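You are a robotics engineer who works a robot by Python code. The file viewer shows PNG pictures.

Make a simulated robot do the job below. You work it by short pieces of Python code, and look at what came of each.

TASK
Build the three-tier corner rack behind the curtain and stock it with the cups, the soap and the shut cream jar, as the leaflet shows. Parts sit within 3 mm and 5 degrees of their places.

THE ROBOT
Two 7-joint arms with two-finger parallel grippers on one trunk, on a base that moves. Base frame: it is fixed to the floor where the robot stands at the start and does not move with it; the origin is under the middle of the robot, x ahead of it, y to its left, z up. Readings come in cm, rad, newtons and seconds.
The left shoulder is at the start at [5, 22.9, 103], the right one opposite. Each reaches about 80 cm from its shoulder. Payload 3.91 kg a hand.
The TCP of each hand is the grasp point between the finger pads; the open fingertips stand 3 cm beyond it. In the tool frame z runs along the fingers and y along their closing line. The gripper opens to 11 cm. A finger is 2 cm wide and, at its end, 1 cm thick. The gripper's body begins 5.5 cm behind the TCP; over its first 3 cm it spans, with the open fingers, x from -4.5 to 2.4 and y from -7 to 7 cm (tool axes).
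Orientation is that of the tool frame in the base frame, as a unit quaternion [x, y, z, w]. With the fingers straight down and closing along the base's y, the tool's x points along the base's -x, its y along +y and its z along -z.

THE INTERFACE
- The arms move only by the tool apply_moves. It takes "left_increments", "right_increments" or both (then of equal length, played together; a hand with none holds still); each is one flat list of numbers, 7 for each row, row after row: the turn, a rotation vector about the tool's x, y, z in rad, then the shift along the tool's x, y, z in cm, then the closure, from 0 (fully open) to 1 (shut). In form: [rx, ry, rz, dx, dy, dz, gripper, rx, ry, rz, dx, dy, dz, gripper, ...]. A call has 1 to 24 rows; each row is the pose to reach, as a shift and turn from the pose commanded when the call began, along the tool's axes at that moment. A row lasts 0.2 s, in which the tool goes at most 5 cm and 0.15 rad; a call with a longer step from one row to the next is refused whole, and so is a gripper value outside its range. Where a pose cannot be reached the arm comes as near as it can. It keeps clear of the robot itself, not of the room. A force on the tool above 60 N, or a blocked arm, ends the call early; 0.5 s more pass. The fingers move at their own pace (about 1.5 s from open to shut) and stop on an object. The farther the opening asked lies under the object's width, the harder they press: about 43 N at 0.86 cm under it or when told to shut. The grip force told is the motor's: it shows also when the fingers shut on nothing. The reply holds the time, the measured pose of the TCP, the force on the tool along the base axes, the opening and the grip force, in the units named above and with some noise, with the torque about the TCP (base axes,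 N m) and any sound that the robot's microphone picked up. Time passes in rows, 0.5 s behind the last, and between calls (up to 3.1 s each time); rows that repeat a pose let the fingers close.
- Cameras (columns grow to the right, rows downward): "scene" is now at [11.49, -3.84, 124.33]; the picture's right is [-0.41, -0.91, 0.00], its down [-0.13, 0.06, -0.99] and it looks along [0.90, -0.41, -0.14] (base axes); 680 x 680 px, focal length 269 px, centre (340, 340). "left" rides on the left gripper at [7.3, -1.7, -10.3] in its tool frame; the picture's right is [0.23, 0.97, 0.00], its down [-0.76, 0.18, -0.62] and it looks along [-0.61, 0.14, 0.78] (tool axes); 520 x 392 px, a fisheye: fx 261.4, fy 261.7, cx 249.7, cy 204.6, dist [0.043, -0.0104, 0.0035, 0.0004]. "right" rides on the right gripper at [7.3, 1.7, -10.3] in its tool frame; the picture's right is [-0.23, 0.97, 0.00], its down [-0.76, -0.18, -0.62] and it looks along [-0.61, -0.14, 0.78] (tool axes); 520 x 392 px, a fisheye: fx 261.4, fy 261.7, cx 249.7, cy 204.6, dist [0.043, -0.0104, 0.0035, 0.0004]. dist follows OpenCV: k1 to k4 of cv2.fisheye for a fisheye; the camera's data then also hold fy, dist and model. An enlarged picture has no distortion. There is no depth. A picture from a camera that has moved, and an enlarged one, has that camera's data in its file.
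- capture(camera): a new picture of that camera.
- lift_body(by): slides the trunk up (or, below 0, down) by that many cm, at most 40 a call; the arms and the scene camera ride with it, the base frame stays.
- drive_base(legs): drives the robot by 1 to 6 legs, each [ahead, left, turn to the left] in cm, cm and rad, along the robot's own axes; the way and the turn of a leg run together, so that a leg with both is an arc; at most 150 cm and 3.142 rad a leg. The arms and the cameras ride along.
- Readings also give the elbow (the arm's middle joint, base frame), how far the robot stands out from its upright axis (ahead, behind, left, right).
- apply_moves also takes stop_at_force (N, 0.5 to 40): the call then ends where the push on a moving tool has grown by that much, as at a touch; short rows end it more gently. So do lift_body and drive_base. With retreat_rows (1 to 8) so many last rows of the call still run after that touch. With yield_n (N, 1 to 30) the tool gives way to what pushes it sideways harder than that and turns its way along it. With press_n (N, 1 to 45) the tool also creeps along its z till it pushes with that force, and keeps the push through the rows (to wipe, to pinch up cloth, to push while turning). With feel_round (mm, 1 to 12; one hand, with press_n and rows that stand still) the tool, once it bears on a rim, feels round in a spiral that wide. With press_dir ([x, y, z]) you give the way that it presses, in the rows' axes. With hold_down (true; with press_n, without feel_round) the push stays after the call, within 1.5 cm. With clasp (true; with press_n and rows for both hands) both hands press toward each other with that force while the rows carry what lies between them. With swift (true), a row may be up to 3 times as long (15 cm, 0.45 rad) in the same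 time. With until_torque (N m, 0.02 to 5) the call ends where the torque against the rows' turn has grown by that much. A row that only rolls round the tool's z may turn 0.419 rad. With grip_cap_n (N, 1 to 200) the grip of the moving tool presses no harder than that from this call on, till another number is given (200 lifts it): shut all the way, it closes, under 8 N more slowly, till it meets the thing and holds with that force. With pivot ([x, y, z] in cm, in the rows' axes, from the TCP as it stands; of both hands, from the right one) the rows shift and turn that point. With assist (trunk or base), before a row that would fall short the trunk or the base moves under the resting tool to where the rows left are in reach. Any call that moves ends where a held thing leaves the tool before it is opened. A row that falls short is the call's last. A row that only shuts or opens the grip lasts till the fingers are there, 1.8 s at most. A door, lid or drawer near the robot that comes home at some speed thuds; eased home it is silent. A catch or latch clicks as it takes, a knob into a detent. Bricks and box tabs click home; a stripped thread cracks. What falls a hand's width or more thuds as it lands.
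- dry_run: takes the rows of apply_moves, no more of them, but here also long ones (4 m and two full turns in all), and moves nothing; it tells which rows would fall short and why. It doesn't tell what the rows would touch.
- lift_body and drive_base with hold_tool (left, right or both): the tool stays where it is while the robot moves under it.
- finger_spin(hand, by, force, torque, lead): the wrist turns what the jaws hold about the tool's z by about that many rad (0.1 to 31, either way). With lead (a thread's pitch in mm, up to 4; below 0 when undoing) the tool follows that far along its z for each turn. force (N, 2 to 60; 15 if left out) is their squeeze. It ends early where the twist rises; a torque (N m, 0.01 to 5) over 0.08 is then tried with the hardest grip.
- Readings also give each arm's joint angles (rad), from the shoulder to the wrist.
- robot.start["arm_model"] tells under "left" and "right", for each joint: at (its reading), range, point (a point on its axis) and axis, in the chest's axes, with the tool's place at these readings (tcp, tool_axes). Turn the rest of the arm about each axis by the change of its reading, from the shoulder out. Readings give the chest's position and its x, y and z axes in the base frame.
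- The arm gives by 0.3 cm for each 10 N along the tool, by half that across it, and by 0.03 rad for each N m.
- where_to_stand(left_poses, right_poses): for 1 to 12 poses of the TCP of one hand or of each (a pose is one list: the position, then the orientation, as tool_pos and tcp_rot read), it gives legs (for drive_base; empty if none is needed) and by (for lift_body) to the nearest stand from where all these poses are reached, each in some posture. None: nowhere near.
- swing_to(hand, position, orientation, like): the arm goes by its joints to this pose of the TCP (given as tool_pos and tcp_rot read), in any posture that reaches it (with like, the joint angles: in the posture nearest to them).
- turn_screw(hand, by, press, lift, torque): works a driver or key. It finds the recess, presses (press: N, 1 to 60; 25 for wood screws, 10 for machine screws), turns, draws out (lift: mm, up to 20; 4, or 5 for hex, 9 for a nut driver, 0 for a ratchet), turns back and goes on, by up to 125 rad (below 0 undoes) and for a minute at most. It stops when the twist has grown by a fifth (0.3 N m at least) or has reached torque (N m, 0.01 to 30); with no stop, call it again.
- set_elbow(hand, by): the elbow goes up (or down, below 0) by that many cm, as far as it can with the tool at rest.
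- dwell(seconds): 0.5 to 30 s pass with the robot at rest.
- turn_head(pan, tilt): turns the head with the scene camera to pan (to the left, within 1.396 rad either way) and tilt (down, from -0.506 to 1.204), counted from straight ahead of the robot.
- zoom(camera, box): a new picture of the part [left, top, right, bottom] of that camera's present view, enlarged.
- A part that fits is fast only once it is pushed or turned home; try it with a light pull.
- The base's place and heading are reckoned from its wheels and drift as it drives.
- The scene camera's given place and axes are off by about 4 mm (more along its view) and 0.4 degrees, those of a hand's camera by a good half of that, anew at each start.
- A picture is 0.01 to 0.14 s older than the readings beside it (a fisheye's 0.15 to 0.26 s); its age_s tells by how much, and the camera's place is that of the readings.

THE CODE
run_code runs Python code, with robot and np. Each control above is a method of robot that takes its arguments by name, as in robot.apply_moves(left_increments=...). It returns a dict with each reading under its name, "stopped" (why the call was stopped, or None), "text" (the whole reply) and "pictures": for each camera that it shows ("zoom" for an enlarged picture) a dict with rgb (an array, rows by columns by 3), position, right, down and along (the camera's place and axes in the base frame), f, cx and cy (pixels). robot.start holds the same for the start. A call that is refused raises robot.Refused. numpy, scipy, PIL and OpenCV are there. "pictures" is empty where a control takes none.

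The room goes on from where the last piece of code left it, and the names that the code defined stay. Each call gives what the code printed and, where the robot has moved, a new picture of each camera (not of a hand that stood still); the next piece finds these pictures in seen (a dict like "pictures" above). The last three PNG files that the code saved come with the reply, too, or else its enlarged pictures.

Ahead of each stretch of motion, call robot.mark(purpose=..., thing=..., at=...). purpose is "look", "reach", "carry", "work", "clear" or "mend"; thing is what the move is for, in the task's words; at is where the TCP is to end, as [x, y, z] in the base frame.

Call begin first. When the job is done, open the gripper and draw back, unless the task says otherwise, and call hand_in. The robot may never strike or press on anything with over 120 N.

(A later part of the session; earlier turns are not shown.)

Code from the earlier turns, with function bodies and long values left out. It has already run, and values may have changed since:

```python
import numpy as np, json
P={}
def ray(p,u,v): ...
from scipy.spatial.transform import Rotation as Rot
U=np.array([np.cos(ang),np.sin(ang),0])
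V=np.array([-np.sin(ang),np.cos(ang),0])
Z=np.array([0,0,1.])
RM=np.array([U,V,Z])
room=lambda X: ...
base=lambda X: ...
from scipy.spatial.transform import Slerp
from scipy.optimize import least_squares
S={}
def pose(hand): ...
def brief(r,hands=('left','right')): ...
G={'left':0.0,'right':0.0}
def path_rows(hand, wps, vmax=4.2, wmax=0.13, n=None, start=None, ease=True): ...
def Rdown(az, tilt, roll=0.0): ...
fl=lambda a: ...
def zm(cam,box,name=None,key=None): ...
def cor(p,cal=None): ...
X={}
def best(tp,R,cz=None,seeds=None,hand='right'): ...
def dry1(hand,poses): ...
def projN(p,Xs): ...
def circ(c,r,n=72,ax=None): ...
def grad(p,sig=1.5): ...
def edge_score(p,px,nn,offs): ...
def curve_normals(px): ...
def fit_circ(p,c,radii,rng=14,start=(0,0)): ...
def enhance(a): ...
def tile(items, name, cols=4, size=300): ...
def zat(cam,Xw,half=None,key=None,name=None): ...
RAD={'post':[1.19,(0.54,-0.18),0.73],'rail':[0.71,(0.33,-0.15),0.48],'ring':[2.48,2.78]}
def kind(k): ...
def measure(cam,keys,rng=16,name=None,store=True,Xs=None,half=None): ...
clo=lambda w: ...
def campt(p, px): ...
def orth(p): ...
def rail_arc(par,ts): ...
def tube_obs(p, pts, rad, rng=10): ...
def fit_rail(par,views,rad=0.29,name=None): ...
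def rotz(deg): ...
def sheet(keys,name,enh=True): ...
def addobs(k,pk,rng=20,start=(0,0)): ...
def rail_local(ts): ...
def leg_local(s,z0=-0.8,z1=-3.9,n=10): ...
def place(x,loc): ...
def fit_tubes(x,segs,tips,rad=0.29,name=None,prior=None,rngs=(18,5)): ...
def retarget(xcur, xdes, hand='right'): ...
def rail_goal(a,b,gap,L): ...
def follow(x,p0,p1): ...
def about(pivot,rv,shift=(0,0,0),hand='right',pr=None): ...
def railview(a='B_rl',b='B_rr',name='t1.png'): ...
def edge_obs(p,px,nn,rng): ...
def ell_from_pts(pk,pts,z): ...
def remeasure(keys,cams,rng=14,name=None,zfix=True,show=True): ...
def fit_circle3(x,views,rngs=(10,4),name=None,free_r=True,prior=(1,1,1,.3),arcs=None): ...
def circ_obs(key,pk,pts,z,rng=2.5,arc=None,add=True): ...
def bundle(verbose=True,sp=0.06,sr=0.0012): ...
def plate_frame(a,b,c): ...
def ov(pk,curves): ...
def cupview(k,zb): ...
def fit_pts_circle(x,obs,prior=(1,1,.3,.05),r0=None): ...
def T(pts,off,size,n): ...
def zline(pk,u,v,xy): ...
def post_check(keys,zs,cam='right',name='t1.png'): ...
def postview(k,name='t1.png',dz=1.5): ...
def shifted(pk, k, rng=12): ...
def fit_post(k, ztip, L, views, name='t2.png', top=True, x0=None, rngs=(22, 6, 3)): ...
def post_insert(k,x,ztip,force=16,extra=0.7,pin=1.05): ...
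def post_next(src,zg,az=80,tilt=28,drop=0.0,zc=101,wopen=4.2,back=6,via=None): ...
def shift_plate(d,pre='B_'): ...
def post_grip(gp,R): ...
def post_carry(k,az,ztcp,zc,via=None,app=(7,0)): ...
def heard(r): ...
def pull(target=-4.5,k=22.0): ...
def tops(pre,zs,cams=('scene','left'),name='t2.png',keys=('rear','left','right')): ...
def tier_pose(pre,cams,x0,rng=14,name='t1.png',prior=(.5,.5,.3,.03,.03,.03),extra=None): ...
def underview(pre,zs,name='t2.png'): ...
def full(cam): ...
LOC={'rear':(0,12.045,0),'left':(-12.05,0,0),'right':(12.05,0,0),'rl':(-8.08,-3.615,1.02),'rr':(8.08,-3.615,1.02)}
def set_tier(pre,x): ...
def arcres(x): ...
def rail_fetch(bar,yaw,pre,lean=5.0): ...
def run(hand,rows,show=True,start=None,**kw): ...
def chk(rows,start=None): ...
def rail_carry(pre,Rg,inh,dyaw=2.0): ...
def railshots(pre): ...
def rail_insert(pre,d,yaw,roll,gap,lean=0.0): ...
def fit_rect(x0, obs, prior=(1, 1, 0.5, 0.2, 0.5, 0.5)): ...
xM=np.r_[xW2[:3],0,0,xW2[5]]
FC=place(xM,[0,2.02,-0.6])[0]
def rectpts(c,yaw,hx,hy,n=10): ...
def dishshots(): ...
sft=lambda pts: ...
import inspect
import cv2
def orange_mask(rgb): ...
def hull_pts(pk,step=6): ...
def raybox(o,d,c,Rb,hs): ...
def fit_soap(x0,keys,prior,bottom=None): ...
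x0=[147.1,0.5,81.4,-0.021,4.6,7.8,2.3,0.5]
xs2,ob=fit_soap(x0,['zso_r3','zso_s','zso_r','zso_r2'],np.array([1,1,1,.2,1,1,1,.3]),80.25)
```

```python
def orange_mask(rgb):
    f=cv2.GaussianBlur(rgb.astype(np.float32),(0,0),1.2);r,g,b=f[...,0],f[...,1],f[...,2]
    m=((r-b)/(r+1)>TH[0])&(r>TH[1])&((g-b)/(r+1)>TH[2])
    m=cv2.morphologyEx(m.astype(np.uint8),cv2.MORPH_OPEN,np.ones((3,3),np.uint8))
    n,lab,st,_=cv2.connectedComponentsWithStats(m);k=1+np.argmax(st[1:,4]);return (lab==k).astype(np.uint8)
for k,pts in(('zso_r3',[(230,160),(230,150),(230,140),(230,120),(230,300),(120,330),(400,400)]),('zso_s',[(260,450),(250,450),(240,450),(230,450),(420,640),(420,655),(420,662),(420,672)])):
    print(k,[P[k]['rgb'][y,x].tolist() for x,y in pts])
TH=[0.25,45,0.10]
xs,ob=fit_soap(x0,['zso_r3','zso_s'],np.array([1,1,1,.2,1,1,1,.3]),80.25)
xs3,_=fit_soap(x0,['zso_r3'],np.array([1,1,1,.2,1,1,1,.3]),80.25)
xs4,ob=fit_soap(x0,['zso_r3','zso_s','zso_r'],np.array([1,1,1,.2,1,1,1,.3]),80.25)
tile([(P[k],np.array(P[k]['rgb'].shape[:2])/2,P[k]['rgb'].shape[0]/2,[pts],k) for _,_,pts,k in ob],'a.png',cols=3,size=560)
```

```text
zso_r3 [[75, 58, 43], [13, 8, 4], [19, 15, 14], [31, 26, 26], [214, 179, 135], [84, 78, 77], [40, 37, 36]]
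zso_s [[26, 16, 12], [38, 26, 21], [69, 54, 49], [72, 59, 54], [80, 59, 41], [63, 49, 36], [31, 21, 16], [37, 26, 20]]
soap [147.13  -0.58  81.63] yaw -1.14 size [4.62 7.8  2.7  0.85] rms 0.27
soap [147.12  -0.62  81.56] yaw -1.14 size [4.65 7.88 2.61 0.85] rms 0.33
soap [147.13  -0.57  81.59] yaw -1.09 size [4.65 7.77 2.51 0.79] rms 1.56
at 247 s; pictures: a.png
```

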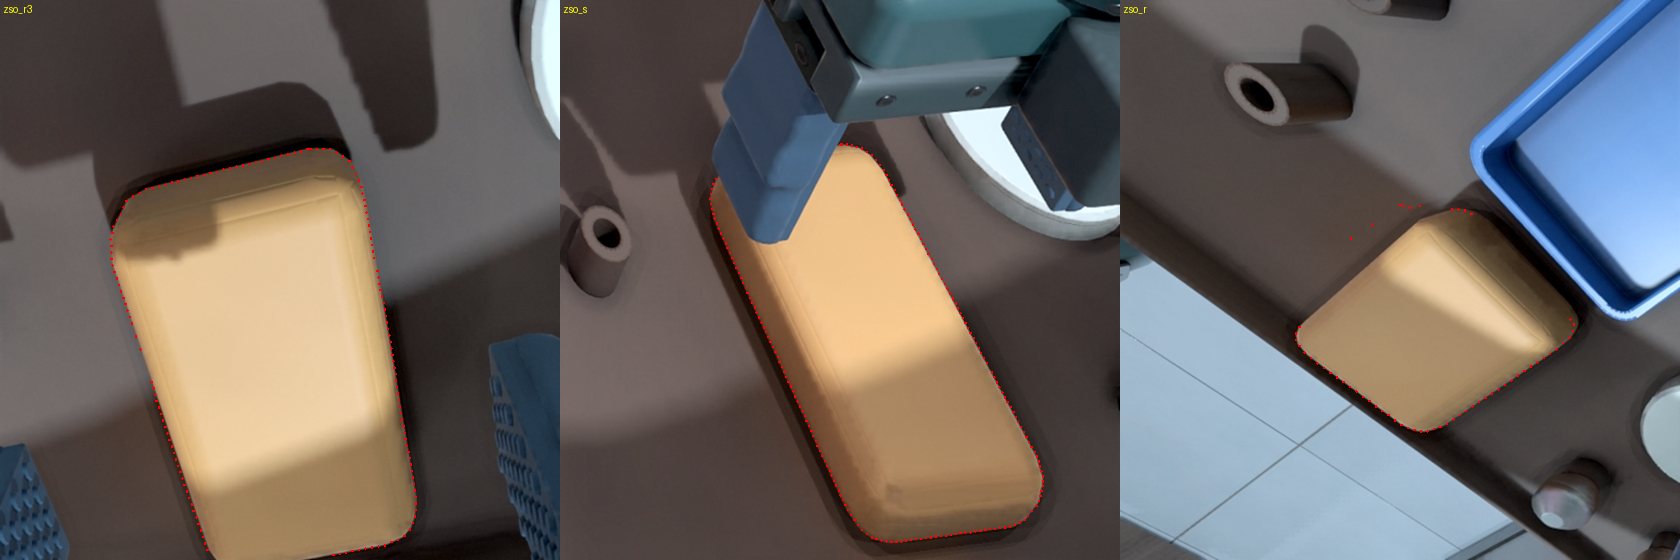

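```python
Rg=Rdown(88.86,0);gp=base([147.13,-0.58,84.52])
robot.mark(purpose="reach", thing="soap", at=fl(gp))
rows=path_rows('right',[(gp+[0,0,2.2],Rg,clo(6.4)),(gp,Rg,clo(6.0))],vmax=2.2);rows+=[rows[-1],(gp,Rg,1.0)]
r=run('right',rows,grip_cap_n=25)
PG=pose('right')
print(room(FC))
if 4.2<S['right_gripper_width']<4.9 and not r['stopped']:
    p,R=PG;Rt=Rdown(178.4,0);hov=base([100.47,11.31,102.7])
    robot.mark(purpose="carry", thing="soap", at=fl(base([100.47,11.31,100.6])))
    rows=[(p+[0,0,d],R,1.0) for d in (0.4,1.6)]
    rows+=path_rows('right',[(base([145.5,0.5,92]),rotz(6)@R),(base([128,9,103.5]),rotz(55)@R),(hov+8*U+[0,0,1.5],Rt),(hov,Rt)],start=rows[-1][:2],vmax=3.8)
    rows+=[rows[-1]]*2
    if chk(rows): r=run('right',rows);dishshots()
```

```text
t 249.6 stopped: None | base [101.99, -61.73, 1.285] chest z 123.76
  right pos [141.68, -39.81, 84.64] room [147.17  -0.5   84.64] q [0.802, 0.598, -0.001, 0.0] F [-0.4, -0.3, -0.2] T [-0.02, -0.04, -0.04] w 4.54 gf 25.1 
     j [0.915, 1.257, -1.543, 2.051, -2.054, 1.154, 0.902] elbow [166.74 -19.08 116.73]
  >> right joints allow a turn about the tool's z of: [2.094, -4.014]
[100.51  11.33  96.45]
22 every row is in reach
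t 254.3 stopped: None | base [101.99, -61.73, 1.285] chest z 123.51
  right pos [99.67, -16.02, 102.4] room [100.33  11.2  102.4 ] q [0.146, 0.989, 0.002, 0.003] F [0.5, -0.3, -1.2] T [0.02, -0.05, 0.0] w 4.54 gf 25.5 
     j [1.454, -0.246, -1.485, 1.105, -1.73, 1.625, -0.22] elbow [128.68   1.89 120.36]
  >> right joints allow a turn about the tool's z of: [3.316, -2.793]
at 254 s; pictures: scene, right, t1.png
```

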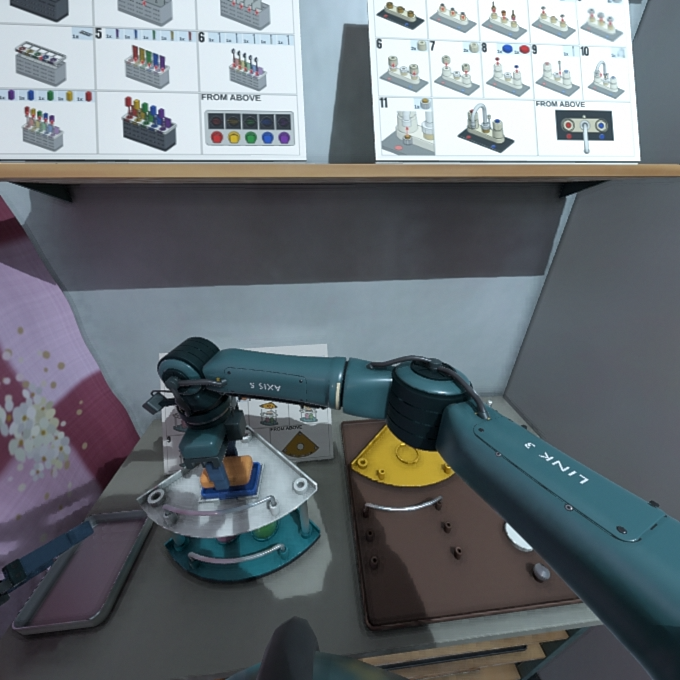

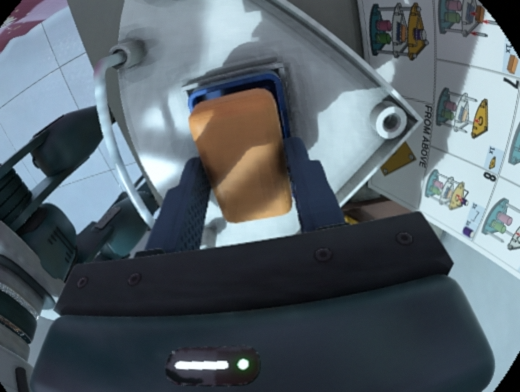

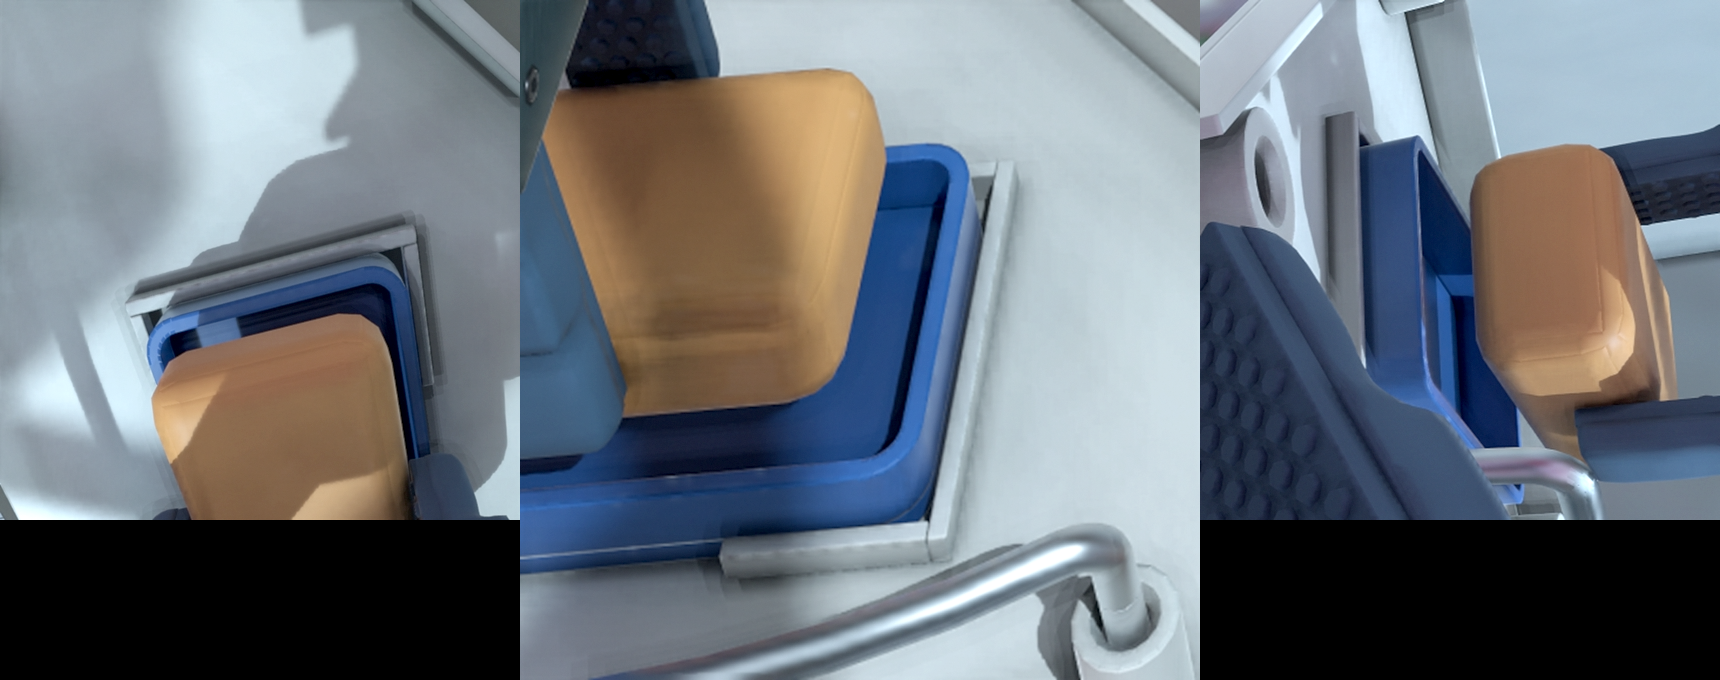

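```python
def rrect(c,yaw,hx,hy,r,n=10):
    pts=[]
    for i,(sx,sy) in enumerate(((1,1),(-1,1),(-1,-1),(1,-1))):
        for a in np.linspace(0,np.pi/2,4): pts.append([sx*(hx-r)+r*np.cos(a+i*np.pi/2),sy*(hy-r)+r*np.sin(a+i*np.pi/2)])
    pts=np.array(pts);pts=np.vstack([pts,pts[:1]]);s=np.r_[0,np.cumsum(np.linalg.norm(np.diff(pts,axis=0),axis=1))];t=np.linspace(0,s[-1],120,endpoint=False)
    q=np.c_[np.interp(t,s,pts[:,0]),np.interp(t,s,pts[:,1])];cc,ss=np.cos(yaw),np.sin(yaw)
    return np.array([base([c[0]+cc*a-ss*b,c[1]+ss*a+cc*b,c[2]]) for a,b in q])
p,R=pose('right');pr=room(p)
TH=[0.25,45,0.10]
x0=[pr[0]+0.08,pr[1],pr[2]-3.05,np.radians(88.4),4.62,7.8,2.65,0.84]
for ks in(['zr1'],['zs1'],['zl1'],['zr1','zs1','zl1']):
    xs,ob=fit_soap(x0,ks,np.array([.5,.5,.1 if len(ks)==1 else .5,.01,.01,.01,.01,.01]))
yaw=np.radians(-1.6);c=[100.47,11.31,97.52]
cv=[rrect(c,yaw,4.2,2.525,0.5),rrect(c,yaw,4.42,2.745,0.7)]
tile([ov(k,cv) for k in('zr1','zs1','zl1')],'a.png',cols=3,size=600)
```

```text
soap [100.42  11.14  99.2 ] yaw 88.49 size [4.62 7.8  2.65 0.84] rms 0.98
soap [100.05  11.36  99.2 ] yaw 90.06 size [4.61 7.8  2.64 0.85] rms 2.35
soap [101.95  12.02  99.18] yaw 88.54 size [4.62 7.8  2.64 0.84] rms 0.62
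soap [100.24  11.21  99.43] yaw 89.24 size [4.58 7.61 2.51 0.84] rms 2.22
at 254 s; pictures: a.png
```

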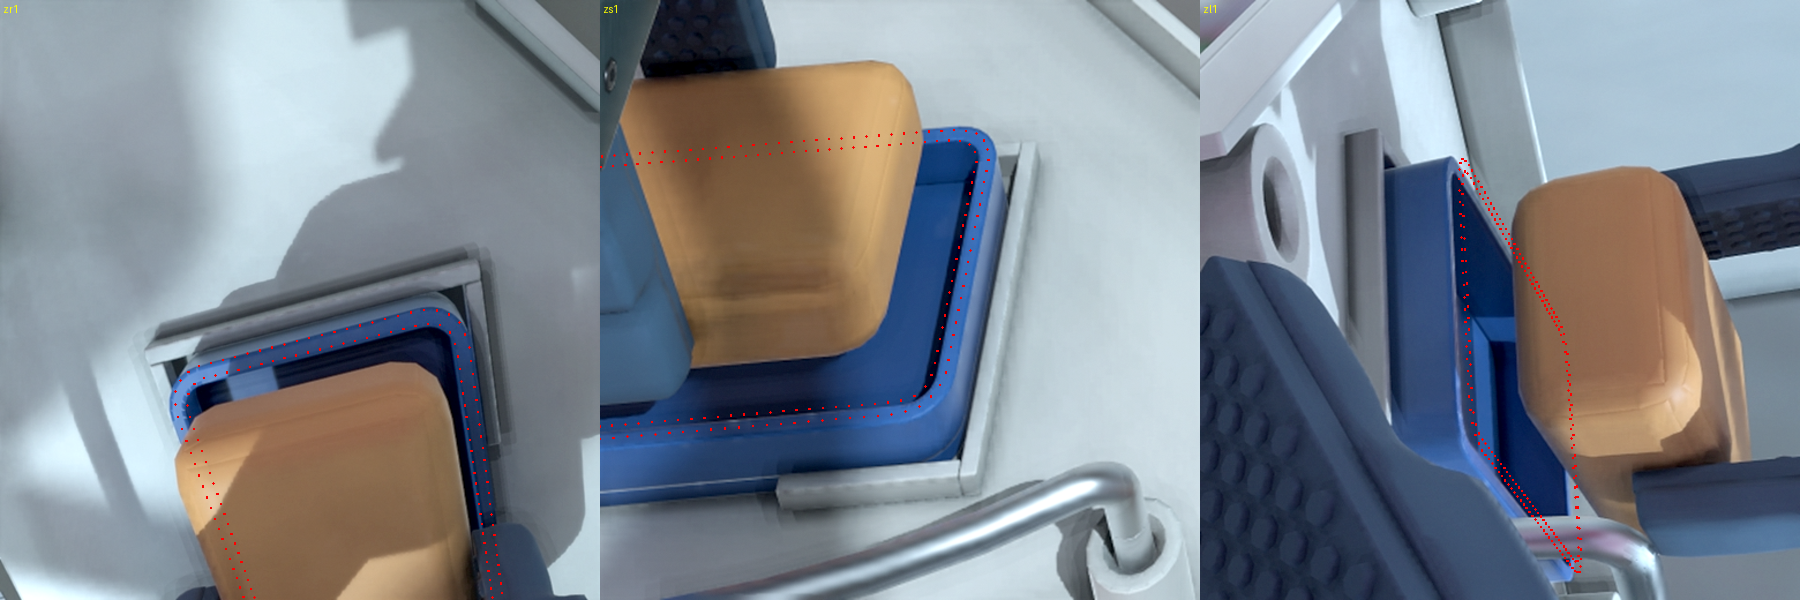

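```python
p,R=pose('right');R1=Rdown(178.4,0);p1=p+base([0.1,0.13,-0.5])
robot.mark(purpose="carry", thing="soap", at=fl(p1-[0,0,1.35]))
rows=[(p1,R1,1.0)]+[(p1-[0,0,d],R1,1.0) for d in (0.35,0.7,1.0,1.2,1.4,1.55,1.7,1.85)]
r=run('right',rows,stop_at_force=3);dishshots()
```

```text
t 256.6 stopped: stopped in row 9 (right hand): the force on the tool changed by as much as was asked; the commanded pose now lies on the row's line, as far along as the tool got | base [101.99, -61.73, 1.285] chest z 123.51
  right pos [99.82, -15.87, 100.49] room [100.43  11.38 100.49] q [0.151, 0.989, -0.001, -0.001] F [-0.1, 0.8, 0.4] T [0.02, -0.08, -0.03] w 4.54 gf 25.0 
     j [1.422, -0.243, -1.506, 1.091, -1.742, 1.592, -0.229] elbow [128.76   1.82 119.33]
  >> right joints allow a turn about the tool's z of: [3.316, -2.793]
  >> stopped in row 9 (right hand): the force on the tool changed by as much as was asked; the commanded pose now lies on the row's line, as far along as the tool got
at 257 s; pictures: scene, right, t1.png
```

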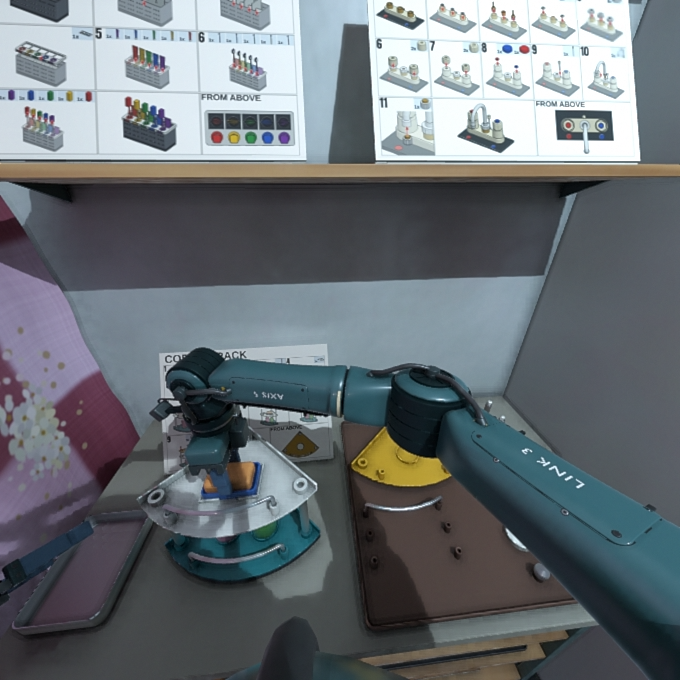

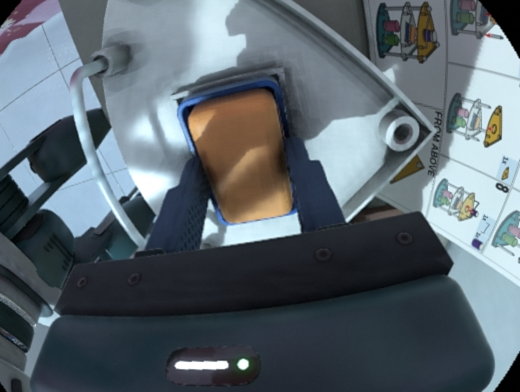

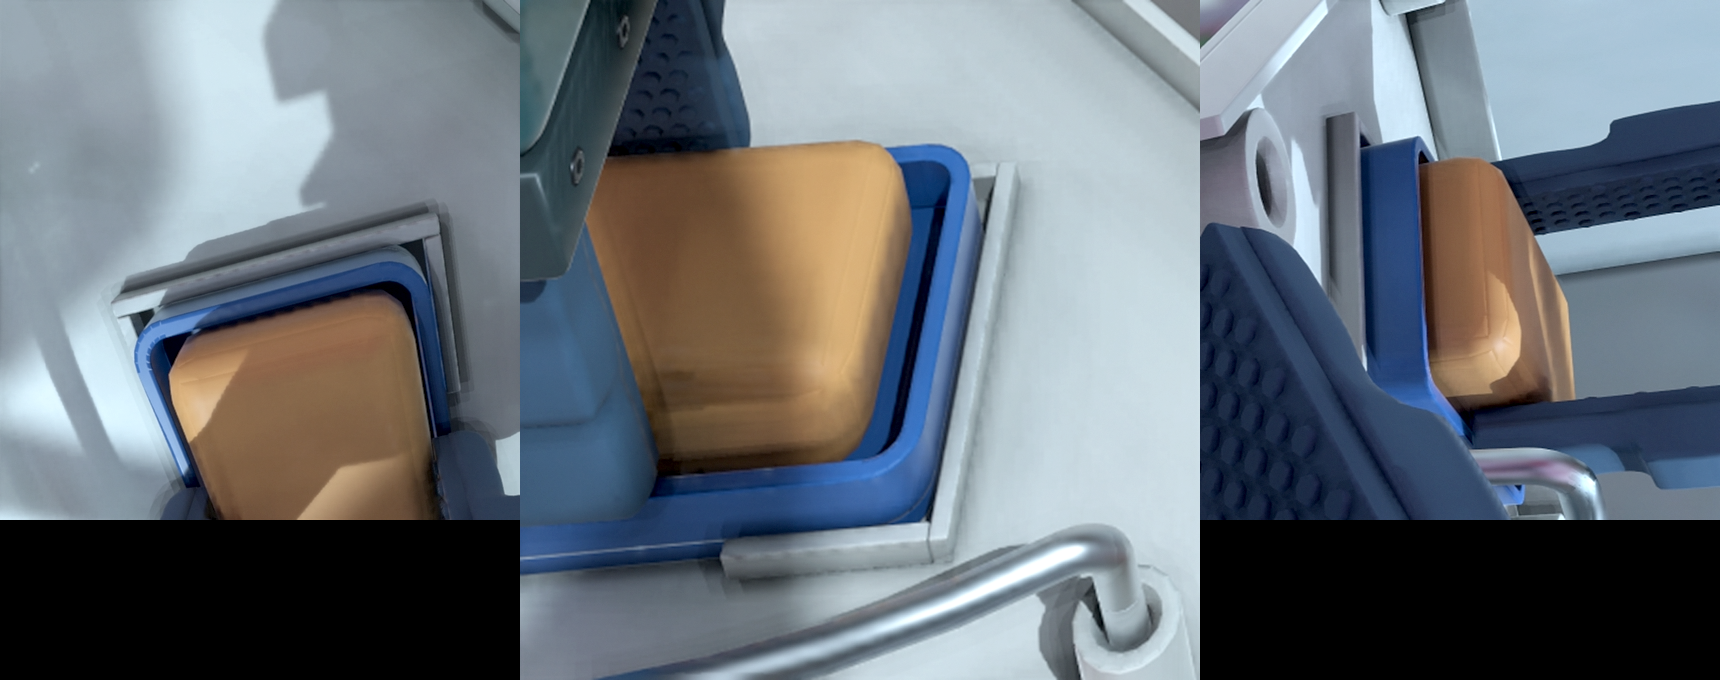

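```python
seenk=set()
for k,z in P.items():
    s=z.get('S')
    if s and s['time_s'] not in seenk and abs(s['robot x, y, heading'][0]-101.99)<0.5:
        seenk.add(s['time_s']);R=Rot.from_quat(s['right_tcp_rot']).as_matrix()
        print(k,s['time_s'],'tcp',room(s['right_tool_pos']).round(1),'az',round(np.degrees(np.arctan2(R[:,0]@V,R[:,0]@U))),'tilt',round(np.degrees(np.arccos(-R[2,2]))),'elbow',room(s['right_elbow']).round(1),s['right_joint angles'])
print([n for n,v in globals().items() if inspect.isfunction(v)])
print(robot.start['arm_model']['right'])
print({k:v for k,v in S.items() if 'chest' in k or 'stands' in k})
```

```text
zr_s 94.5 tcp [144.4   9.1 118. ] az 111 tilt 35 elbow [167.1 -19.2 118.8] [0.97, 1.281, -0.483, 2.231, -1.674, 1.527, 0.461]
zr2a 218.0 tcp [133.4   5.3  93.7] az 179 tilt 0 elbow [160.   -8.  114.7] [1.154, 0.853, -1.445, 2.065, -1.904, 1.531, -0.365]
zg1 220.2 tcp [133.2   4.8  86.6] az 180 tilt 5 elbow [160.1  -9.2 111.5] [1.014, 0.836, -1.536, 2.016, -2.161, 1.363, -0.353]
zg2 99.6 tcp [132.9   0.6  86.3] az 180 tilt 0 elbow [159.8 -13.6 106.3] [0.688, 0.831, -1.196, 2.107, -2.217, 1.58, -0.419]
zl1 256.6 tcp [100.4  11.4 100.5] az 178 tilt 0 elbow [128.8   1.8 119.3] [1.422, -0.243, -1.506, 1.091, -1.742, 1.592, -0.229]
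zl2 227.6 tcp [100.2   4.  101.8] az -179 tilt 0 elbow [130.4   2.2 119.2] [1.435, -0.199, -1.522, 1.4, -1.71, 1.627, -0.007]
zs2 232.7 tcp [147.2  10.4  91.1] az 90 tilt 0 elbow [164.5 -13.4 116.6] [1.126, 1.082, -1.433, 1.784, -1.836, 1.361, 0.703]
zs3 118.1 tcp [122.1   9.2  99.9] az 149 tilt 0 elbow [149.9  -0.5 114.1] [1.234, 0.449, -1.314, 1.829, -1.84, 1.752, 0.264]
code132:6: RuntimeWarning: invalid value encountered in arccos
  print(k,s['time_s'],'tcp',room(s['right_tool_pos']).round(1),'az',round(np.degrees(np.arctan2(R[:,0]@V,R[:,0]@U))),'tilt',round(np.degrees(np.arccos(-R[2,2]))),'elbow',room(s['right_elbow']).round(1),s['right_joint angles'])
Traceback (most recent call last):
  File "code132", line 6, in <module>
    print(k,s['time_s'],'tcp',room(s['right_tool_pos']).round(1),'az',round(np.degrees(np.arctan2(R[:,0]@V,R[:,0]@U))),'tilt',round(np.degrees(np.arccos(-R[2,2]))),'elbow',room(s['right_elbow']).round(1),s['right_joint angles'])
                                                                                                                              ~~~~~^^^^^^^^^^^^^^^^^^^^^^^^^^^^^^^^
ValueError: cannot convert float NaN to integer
at 257 s; pictures: none, as the robot has not moved
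```

```python
seenk=set();L_=[]
for k,z in P.items():
    s=z.get('S')
    if s and s['time_s'] not in seenk and abs(s['robot x, y, heading'][0]-101.99)<0.5:
        seenk.add(s['time_s']);R=Rot.from_quat(s['right_tcp_rot']).as_matrix()
        L_.append((s['time_s'],k,'tcp',room(s['right_tool_pos']).round(1),'az',round(np.degrees(np.arctan2(R[:,0]@V,R[:,0]@U))),'tilt',round(np.degrees(np.arccos(min(1,-R[2,2])))),'elbow',room(s['right_elbow']).round(1),s['right_joint angles']))
for l in sorted(L_,key=lambda a:a[0]): print(*l)
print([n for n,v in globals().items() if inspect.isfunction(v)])
print(robot.start['arm_model']['right'])
print({k:v for k,v in S.items() if 'chest' in k or 'stands' in k})
```

```text
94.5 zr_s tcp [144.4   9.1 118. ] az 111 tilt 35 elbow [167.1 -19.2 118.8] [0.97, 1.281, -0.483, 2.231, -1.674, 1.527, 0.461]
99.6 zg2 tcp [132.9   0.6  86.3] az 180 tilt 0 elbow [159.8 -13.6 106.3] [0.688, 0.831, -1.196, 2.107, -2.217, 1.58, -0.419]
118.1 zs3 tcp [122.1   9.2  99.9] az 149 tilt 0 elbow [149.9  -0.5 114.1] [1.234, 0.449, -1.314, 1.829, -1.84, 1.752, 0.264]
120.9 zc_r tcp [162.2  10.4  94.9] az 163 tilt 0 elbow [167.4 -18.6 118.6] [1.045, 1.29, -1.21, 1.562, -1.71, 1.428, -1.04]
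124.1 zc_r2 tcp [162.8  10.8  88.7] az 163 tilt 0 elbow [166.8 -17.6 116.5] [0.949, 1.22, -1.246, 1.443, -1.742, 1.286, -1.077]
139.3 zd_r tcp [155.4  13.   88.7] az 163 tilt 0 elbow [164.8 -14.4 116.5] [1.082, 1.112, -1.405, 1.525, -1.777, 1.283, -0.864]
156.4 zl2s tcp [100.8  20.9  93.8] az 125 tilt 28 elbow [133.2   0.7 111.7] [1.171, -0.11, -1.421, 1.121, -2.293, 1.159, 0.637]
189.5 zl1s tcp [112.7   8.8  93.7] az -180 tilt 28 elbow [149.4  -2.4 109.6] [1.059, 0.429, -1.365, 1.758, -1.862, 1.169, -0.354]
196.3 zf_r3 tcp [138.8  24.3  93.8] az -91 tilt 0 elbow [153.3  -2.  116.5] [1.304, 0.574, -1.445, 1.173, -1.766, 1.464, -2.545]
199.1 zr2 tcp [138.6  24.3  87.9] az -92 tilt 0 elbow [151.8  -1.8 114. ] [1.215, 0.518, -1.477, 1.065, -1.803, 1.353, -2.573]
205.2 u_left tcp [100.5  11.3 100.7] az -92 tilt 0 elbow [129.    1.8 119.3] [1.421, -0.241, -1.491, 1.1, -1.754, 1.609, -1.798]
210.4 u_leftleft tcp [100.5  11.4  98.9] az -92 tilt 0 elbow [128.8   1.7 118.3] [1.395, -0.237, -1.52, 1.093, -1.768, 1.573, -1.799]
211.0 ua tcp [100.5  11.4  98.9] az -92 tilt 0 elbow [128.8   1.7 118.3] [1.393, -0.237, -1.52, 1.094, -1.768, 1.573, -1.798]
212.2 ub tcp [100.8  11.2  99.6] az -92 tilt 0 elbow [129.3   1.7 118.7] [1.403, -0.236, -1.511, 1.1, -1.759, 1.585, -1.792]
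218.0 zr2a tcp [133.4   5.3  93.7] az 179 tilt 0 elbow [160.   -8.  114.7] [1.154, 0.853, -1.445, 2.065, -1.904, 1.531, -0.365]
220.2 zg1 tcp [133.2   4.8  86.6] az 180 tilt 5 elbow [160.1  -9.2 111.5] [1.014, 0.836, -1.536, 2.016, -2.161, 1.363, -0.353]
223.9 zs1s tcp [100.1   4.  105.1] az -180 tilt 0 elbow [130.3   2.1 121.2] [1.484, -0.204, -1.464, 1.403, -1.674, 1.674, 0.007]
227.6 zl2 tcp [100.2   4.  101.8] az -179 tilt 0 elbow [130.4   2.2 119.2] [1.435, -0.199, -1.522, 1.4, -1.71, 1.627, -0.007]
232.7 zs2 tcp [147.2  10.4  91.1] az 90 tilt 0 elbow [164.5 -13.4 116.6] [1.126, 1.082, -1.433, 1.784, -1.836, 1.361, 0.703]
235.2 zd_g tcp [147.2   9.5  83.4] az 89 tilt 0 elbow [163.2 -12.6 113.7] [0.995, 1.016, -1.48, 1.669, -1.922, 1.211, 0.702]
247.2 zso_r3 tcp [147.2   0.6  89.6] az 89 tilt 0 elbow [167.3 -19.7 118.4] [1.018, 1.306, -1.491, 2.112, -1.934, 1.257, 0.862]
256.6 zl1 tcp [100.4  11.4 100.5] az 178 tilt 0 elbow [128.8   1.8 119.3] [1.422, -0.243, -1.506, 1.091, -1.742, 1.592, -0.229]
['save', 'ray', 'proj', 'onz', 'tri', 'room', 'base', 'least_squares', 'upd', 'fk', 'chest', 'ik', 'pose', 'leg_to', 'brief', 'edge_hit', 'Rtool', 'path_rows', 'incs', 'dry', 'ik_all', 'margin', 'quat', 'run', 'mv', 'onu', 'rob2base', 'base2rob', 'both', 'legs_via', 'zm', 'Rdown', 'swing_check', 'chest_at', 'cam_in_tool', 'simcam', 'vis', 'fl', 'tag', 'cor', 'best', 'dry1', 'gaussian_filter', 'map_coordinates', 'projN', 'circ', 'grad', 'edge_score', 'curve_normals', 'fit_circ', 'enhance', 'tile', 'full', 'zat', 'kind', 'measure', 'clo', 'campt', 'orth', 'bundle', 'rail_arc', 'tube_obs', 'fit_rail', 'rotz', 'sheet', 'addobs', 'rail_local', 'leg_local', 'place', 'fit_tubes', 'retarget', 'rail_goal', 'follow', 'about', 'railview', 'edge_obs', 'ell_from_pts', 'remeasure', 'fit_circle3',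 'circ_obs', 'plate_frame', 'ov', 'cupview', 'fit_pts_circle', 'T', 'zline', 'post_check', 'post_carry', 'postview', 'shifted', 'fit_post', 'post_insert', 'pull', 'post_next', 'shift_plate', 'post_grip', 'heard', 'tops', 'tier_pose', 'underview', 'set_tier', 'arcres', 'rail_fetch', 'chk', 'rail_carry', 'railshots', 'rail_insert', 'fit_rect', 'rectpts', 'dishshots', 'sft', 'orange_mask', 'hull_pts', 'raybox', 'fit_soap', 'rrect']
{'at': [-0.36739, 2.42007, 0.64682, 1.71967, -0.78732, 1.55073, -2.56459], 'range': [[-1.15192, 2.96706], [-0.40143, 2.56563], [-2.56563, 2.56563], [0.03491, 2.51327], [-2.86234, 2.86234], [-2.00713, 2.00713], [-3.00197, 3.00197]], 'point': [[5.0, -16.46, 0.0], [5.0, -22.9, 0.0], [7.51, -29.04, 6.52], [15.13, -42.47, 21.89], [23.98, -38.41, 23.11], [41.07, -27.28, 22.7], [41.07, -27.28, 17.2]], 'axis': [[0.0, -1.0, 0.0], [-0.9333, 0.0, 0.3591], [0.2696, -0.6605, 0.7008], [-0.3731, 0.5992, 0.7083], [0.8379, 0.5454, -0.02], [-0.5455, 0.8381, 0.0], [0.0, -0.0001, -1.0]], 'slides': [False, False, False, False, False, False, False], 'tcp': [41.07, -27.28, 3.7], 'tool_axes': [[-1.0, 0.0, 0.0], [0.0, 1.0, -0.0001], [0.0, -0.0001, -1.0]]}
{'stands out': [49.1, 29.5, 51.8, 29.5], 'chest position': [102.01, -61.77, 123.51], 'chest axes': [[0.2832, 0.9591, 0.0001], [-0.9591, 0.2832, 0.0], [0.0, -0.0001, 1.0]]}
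at 257 s; pictures: none, as the robot has not moved
```

```python
p,R=pose('right')
robot.mark(purpose="clear", thing="soap", at=fl(p+[0,0,5]))
rows=[(p+[0,0,0.08],R,clo(5.7))];G['right']=clo(5.7)
rows+=path_rows('right',[(p+[0,0,4.5],R,clo(5.7))],vmax=2.6,ease=False,start=rows[-1][:2])
src=base([164.52,20.77,85.85]);Rp_=Rdown(78,28);gp=src;pre=gp-6.5*Rp_[:,2]
sl=Slerp([0,1],Rot.from_matrix([R,Rp_]))
rows+=path_rows('right',[(p+[0,0,6]+4*U,sl(0.05).as_matrix(),clo(5.5)),(base([132,12.5,103]),sl(0.5).as_matrix(),clo(4.8)),(pre+[0,0,3]-4*U-1*V,Rp_,clo(4.2)),(pre,Rp_,clo(4.2))],start=rows[-1][:2]);rows+=[rows[-1]]
if chk(rows):
    run('right',rows[:3],show=False,grip_cap_n=200)
    robot.mark(purpose="reach", thing="short post", at=fl(gp));run('right',rows[3:],start=rows[2][:2])
    o=post_check(['S1','S2','S3'],[88.5]*3)
```

```text
22 every row is in reach
t 261.8 stopped: None | base [101.99, -61.73, 1.285] chest z 123.59
  right pos [162.82, -26.72, 91.72] room [164.04  17.76  91.72] q [0.829, 0.506, 0.206, -0.122] F [0.0, 0.5, 0.3] T [0.01, 0.0, 0.01] w 4.23 gf 0.0 
     j [1.028, 1.283, -1.372, 1.539, -2.002, 0.827, 0.604] elbow [167.06 -18.81 118.33]
  >> right joints allow a turn about the tool's z of: [2.443, -3.665]
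S1 [164.43  20.72  88.5 ] -> [164.7   20.77  88.5 ] 0.62
S2 [164.61  26.75  88.5 ] -> [164.79  26.64  88.5 ] 0.82
S3 [164.78  32.71  88.5 ] -> [164.89  32.51  88.5 ] 0.16
at 262 s; pictures: scene, right, t1.png
```

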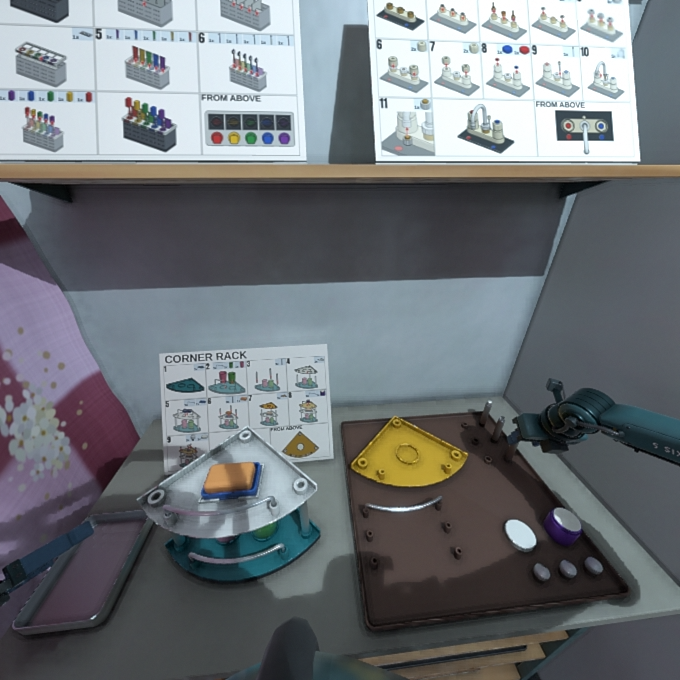

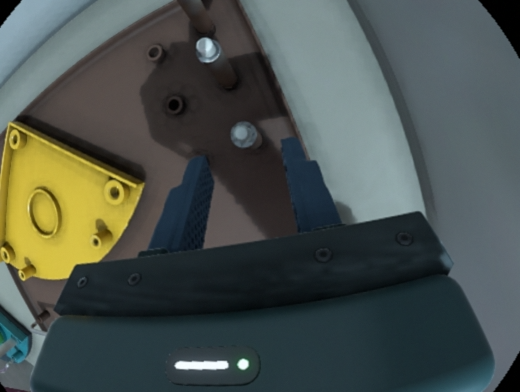

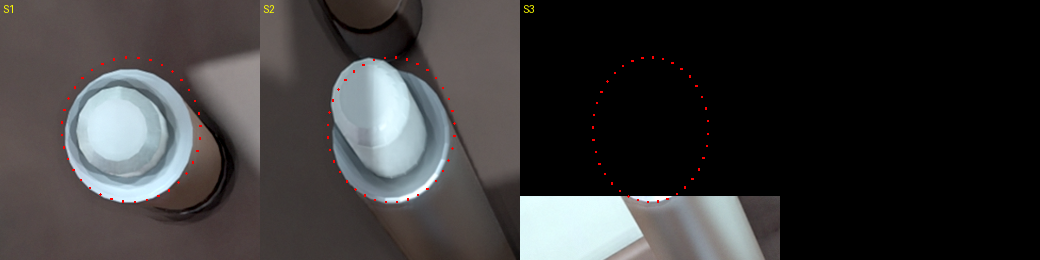

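```python
full('scene');full('left');full('right')
zat('scene',FC,42,'zrack_s');zat('scene',base([159,1,82]),56,'zk_s2');zat('scene',base([138.7,25,82.5]),66,'zy_s');zat('right',base([138.7,25,82.5]),60,'zy_r');zat('left',FC,60,'zrack_l')
sheet(['zrack_s','zk_s2'],'a.png');sheet(['zy_s','zy_r','zrack_l'],'b.png')
xM2=tier_pose('M_',{'scene':['left','right','rear']},xM,name='c.png')
```

```text
tier [100.45   9.3   97.04] [-0.06 -0.02 -1.59] cost 0.0 [array([88.4 ,  9.64, 97.03]), array([112.5 ,   8.97,  97.04]), array([100.78,  21.34,  97.03])]
at 262 s; pictures: a.png, b.png, c.png
```

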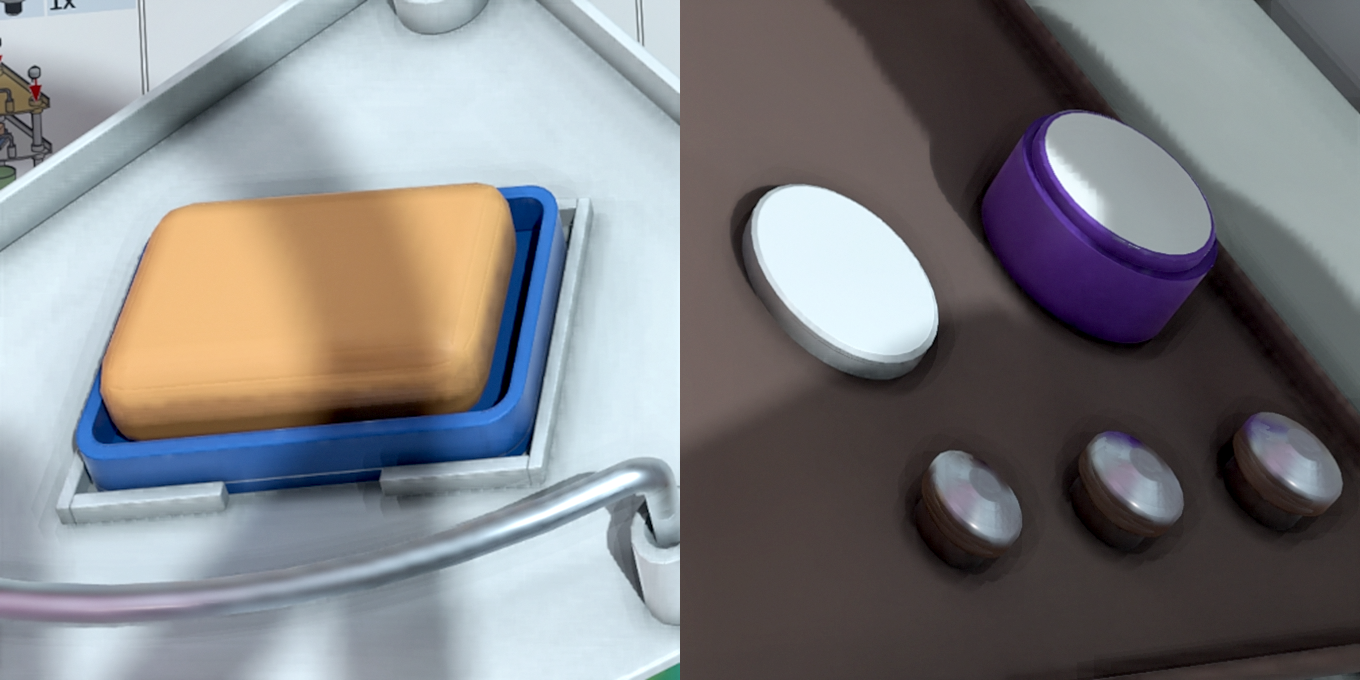

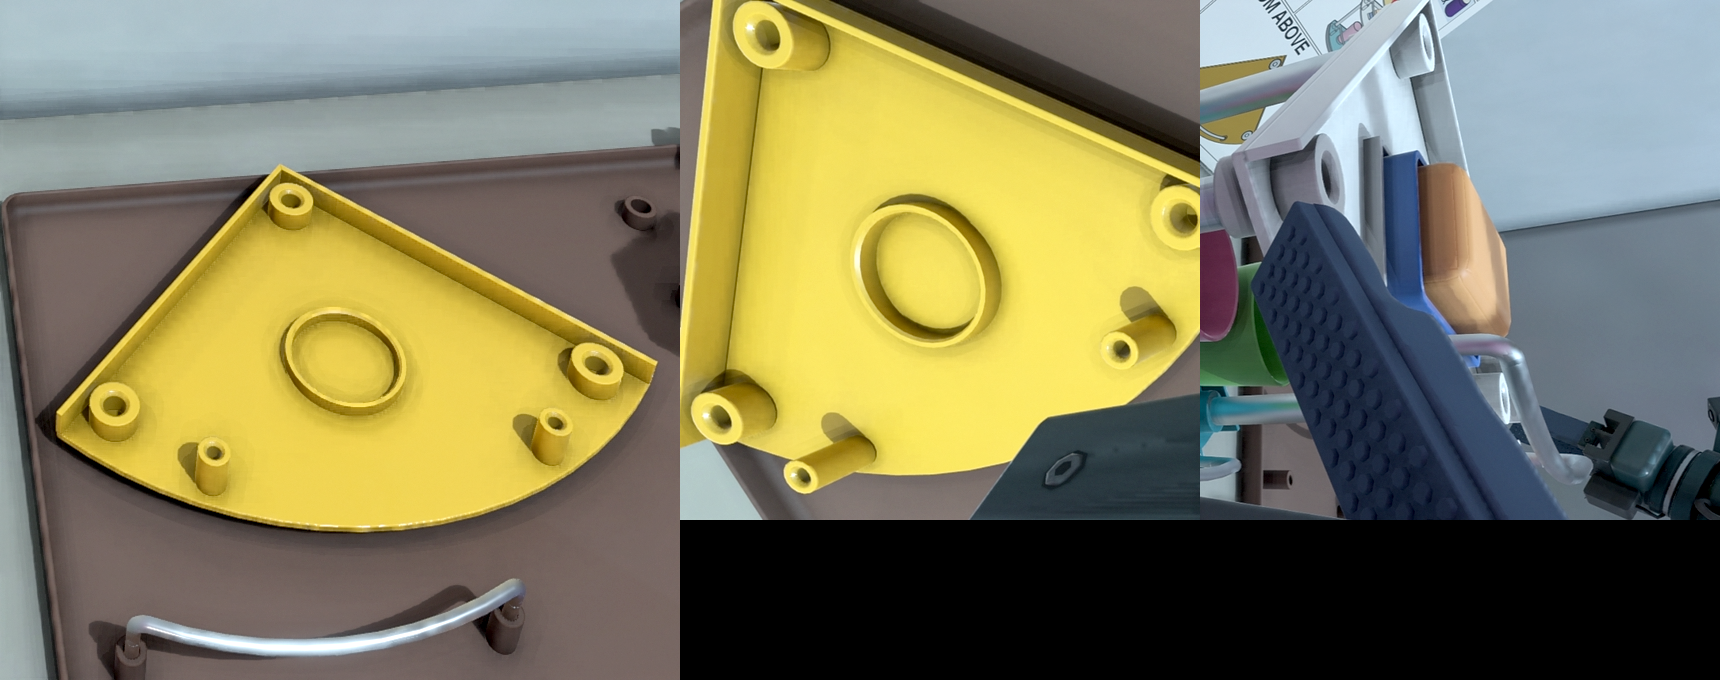

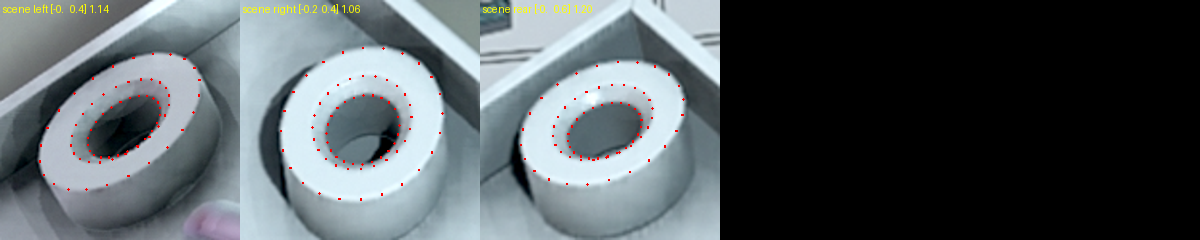

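```python
def spost_carry(k,az,ztcp,zc,app=(6,0),via=()):
    p,R=pose('right');az0=np.degrees(np.arctan2(R[:,0]@V,R[:,0]@U));Rt=rotz(az-az0)@R
    hov=X[k].copy();hov[2]=ztcp
    robot.mark(purpose="carry", thing="short post", at=fl(hov-[0,0,1.9]))
    rows=[(p+[0,0,0.7],R,1.0),(p+[0,0,2.4],R,1.0)]
    a=p-2.0*U-1.2*V+7.5*Z;b=hov+app[0]*U+app[1]*V;b[2]=zc-0.5
    w=[(a,R)]+[(base(v),rotz((az-az0)*(i+1)/(len(via)+1))@R) for i,v in enumerate(via)]+[(b,Rt),(hov,Rt)]
    rows+=path_rows('right',w,start=rows[-1][:2]);rows+=[rows[-1]]*2
    if chk(rows): return run('right',rows)
gp=base([164.62,20.74,85.85]);Rp_=Rdown(78,28)
r=post_grip(gp,Rp_);PGp=pose('right')
if 1.3<S['right_gripper_width']<1.8 and not r['stopped']:
    spost_carry('M_left',138,103.5,107.5,via=[(135,14,106.5)]);postview('M_left')
```

```text
t 263.9 stopped: None | base [101.99, -61.73, 1.285] chest z 123.59
  right pos [164.05, -23.97, 85.87] room [164.49  20.74  85.87] q [0.83, 0.502, 0.209, -0.128] F [0.5, -0.5, 0.5] T [-0.03, 0.01, 0.03] w 1.51 gf 43.2 
     j [0.96, 1.117, -1.382, 1.288, -1.998, 0.7, 0.545] elbow [164.89 -15.45 115.19]
  >> right joints allow a turn about the tool's z of: [2.618, -3.665]
26 every row is in reach
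t 269.7 stopped: None | base [101.99, -61.73, 1.285] chest z 123.53
  right pos [87.94, -14.3, 103.69] room [ 88.56   9.72 103.69] q [0.468, 0.849, 0.115, -0.218] F [-0.7, -0.7, 0.0] T [-0.01, 0.03, -0.03] w 1.51 gf 43.1 
     j [1.381, -0.372, -1.475, 1.18, -2.112, 1.264, 0.719] elbow [125.46   0.27 118.6 ]
  >> right joints allow a turn about the tool's z of: [2.269, -3.84]
at 270 s; pictures: scene, right, t1.png
```

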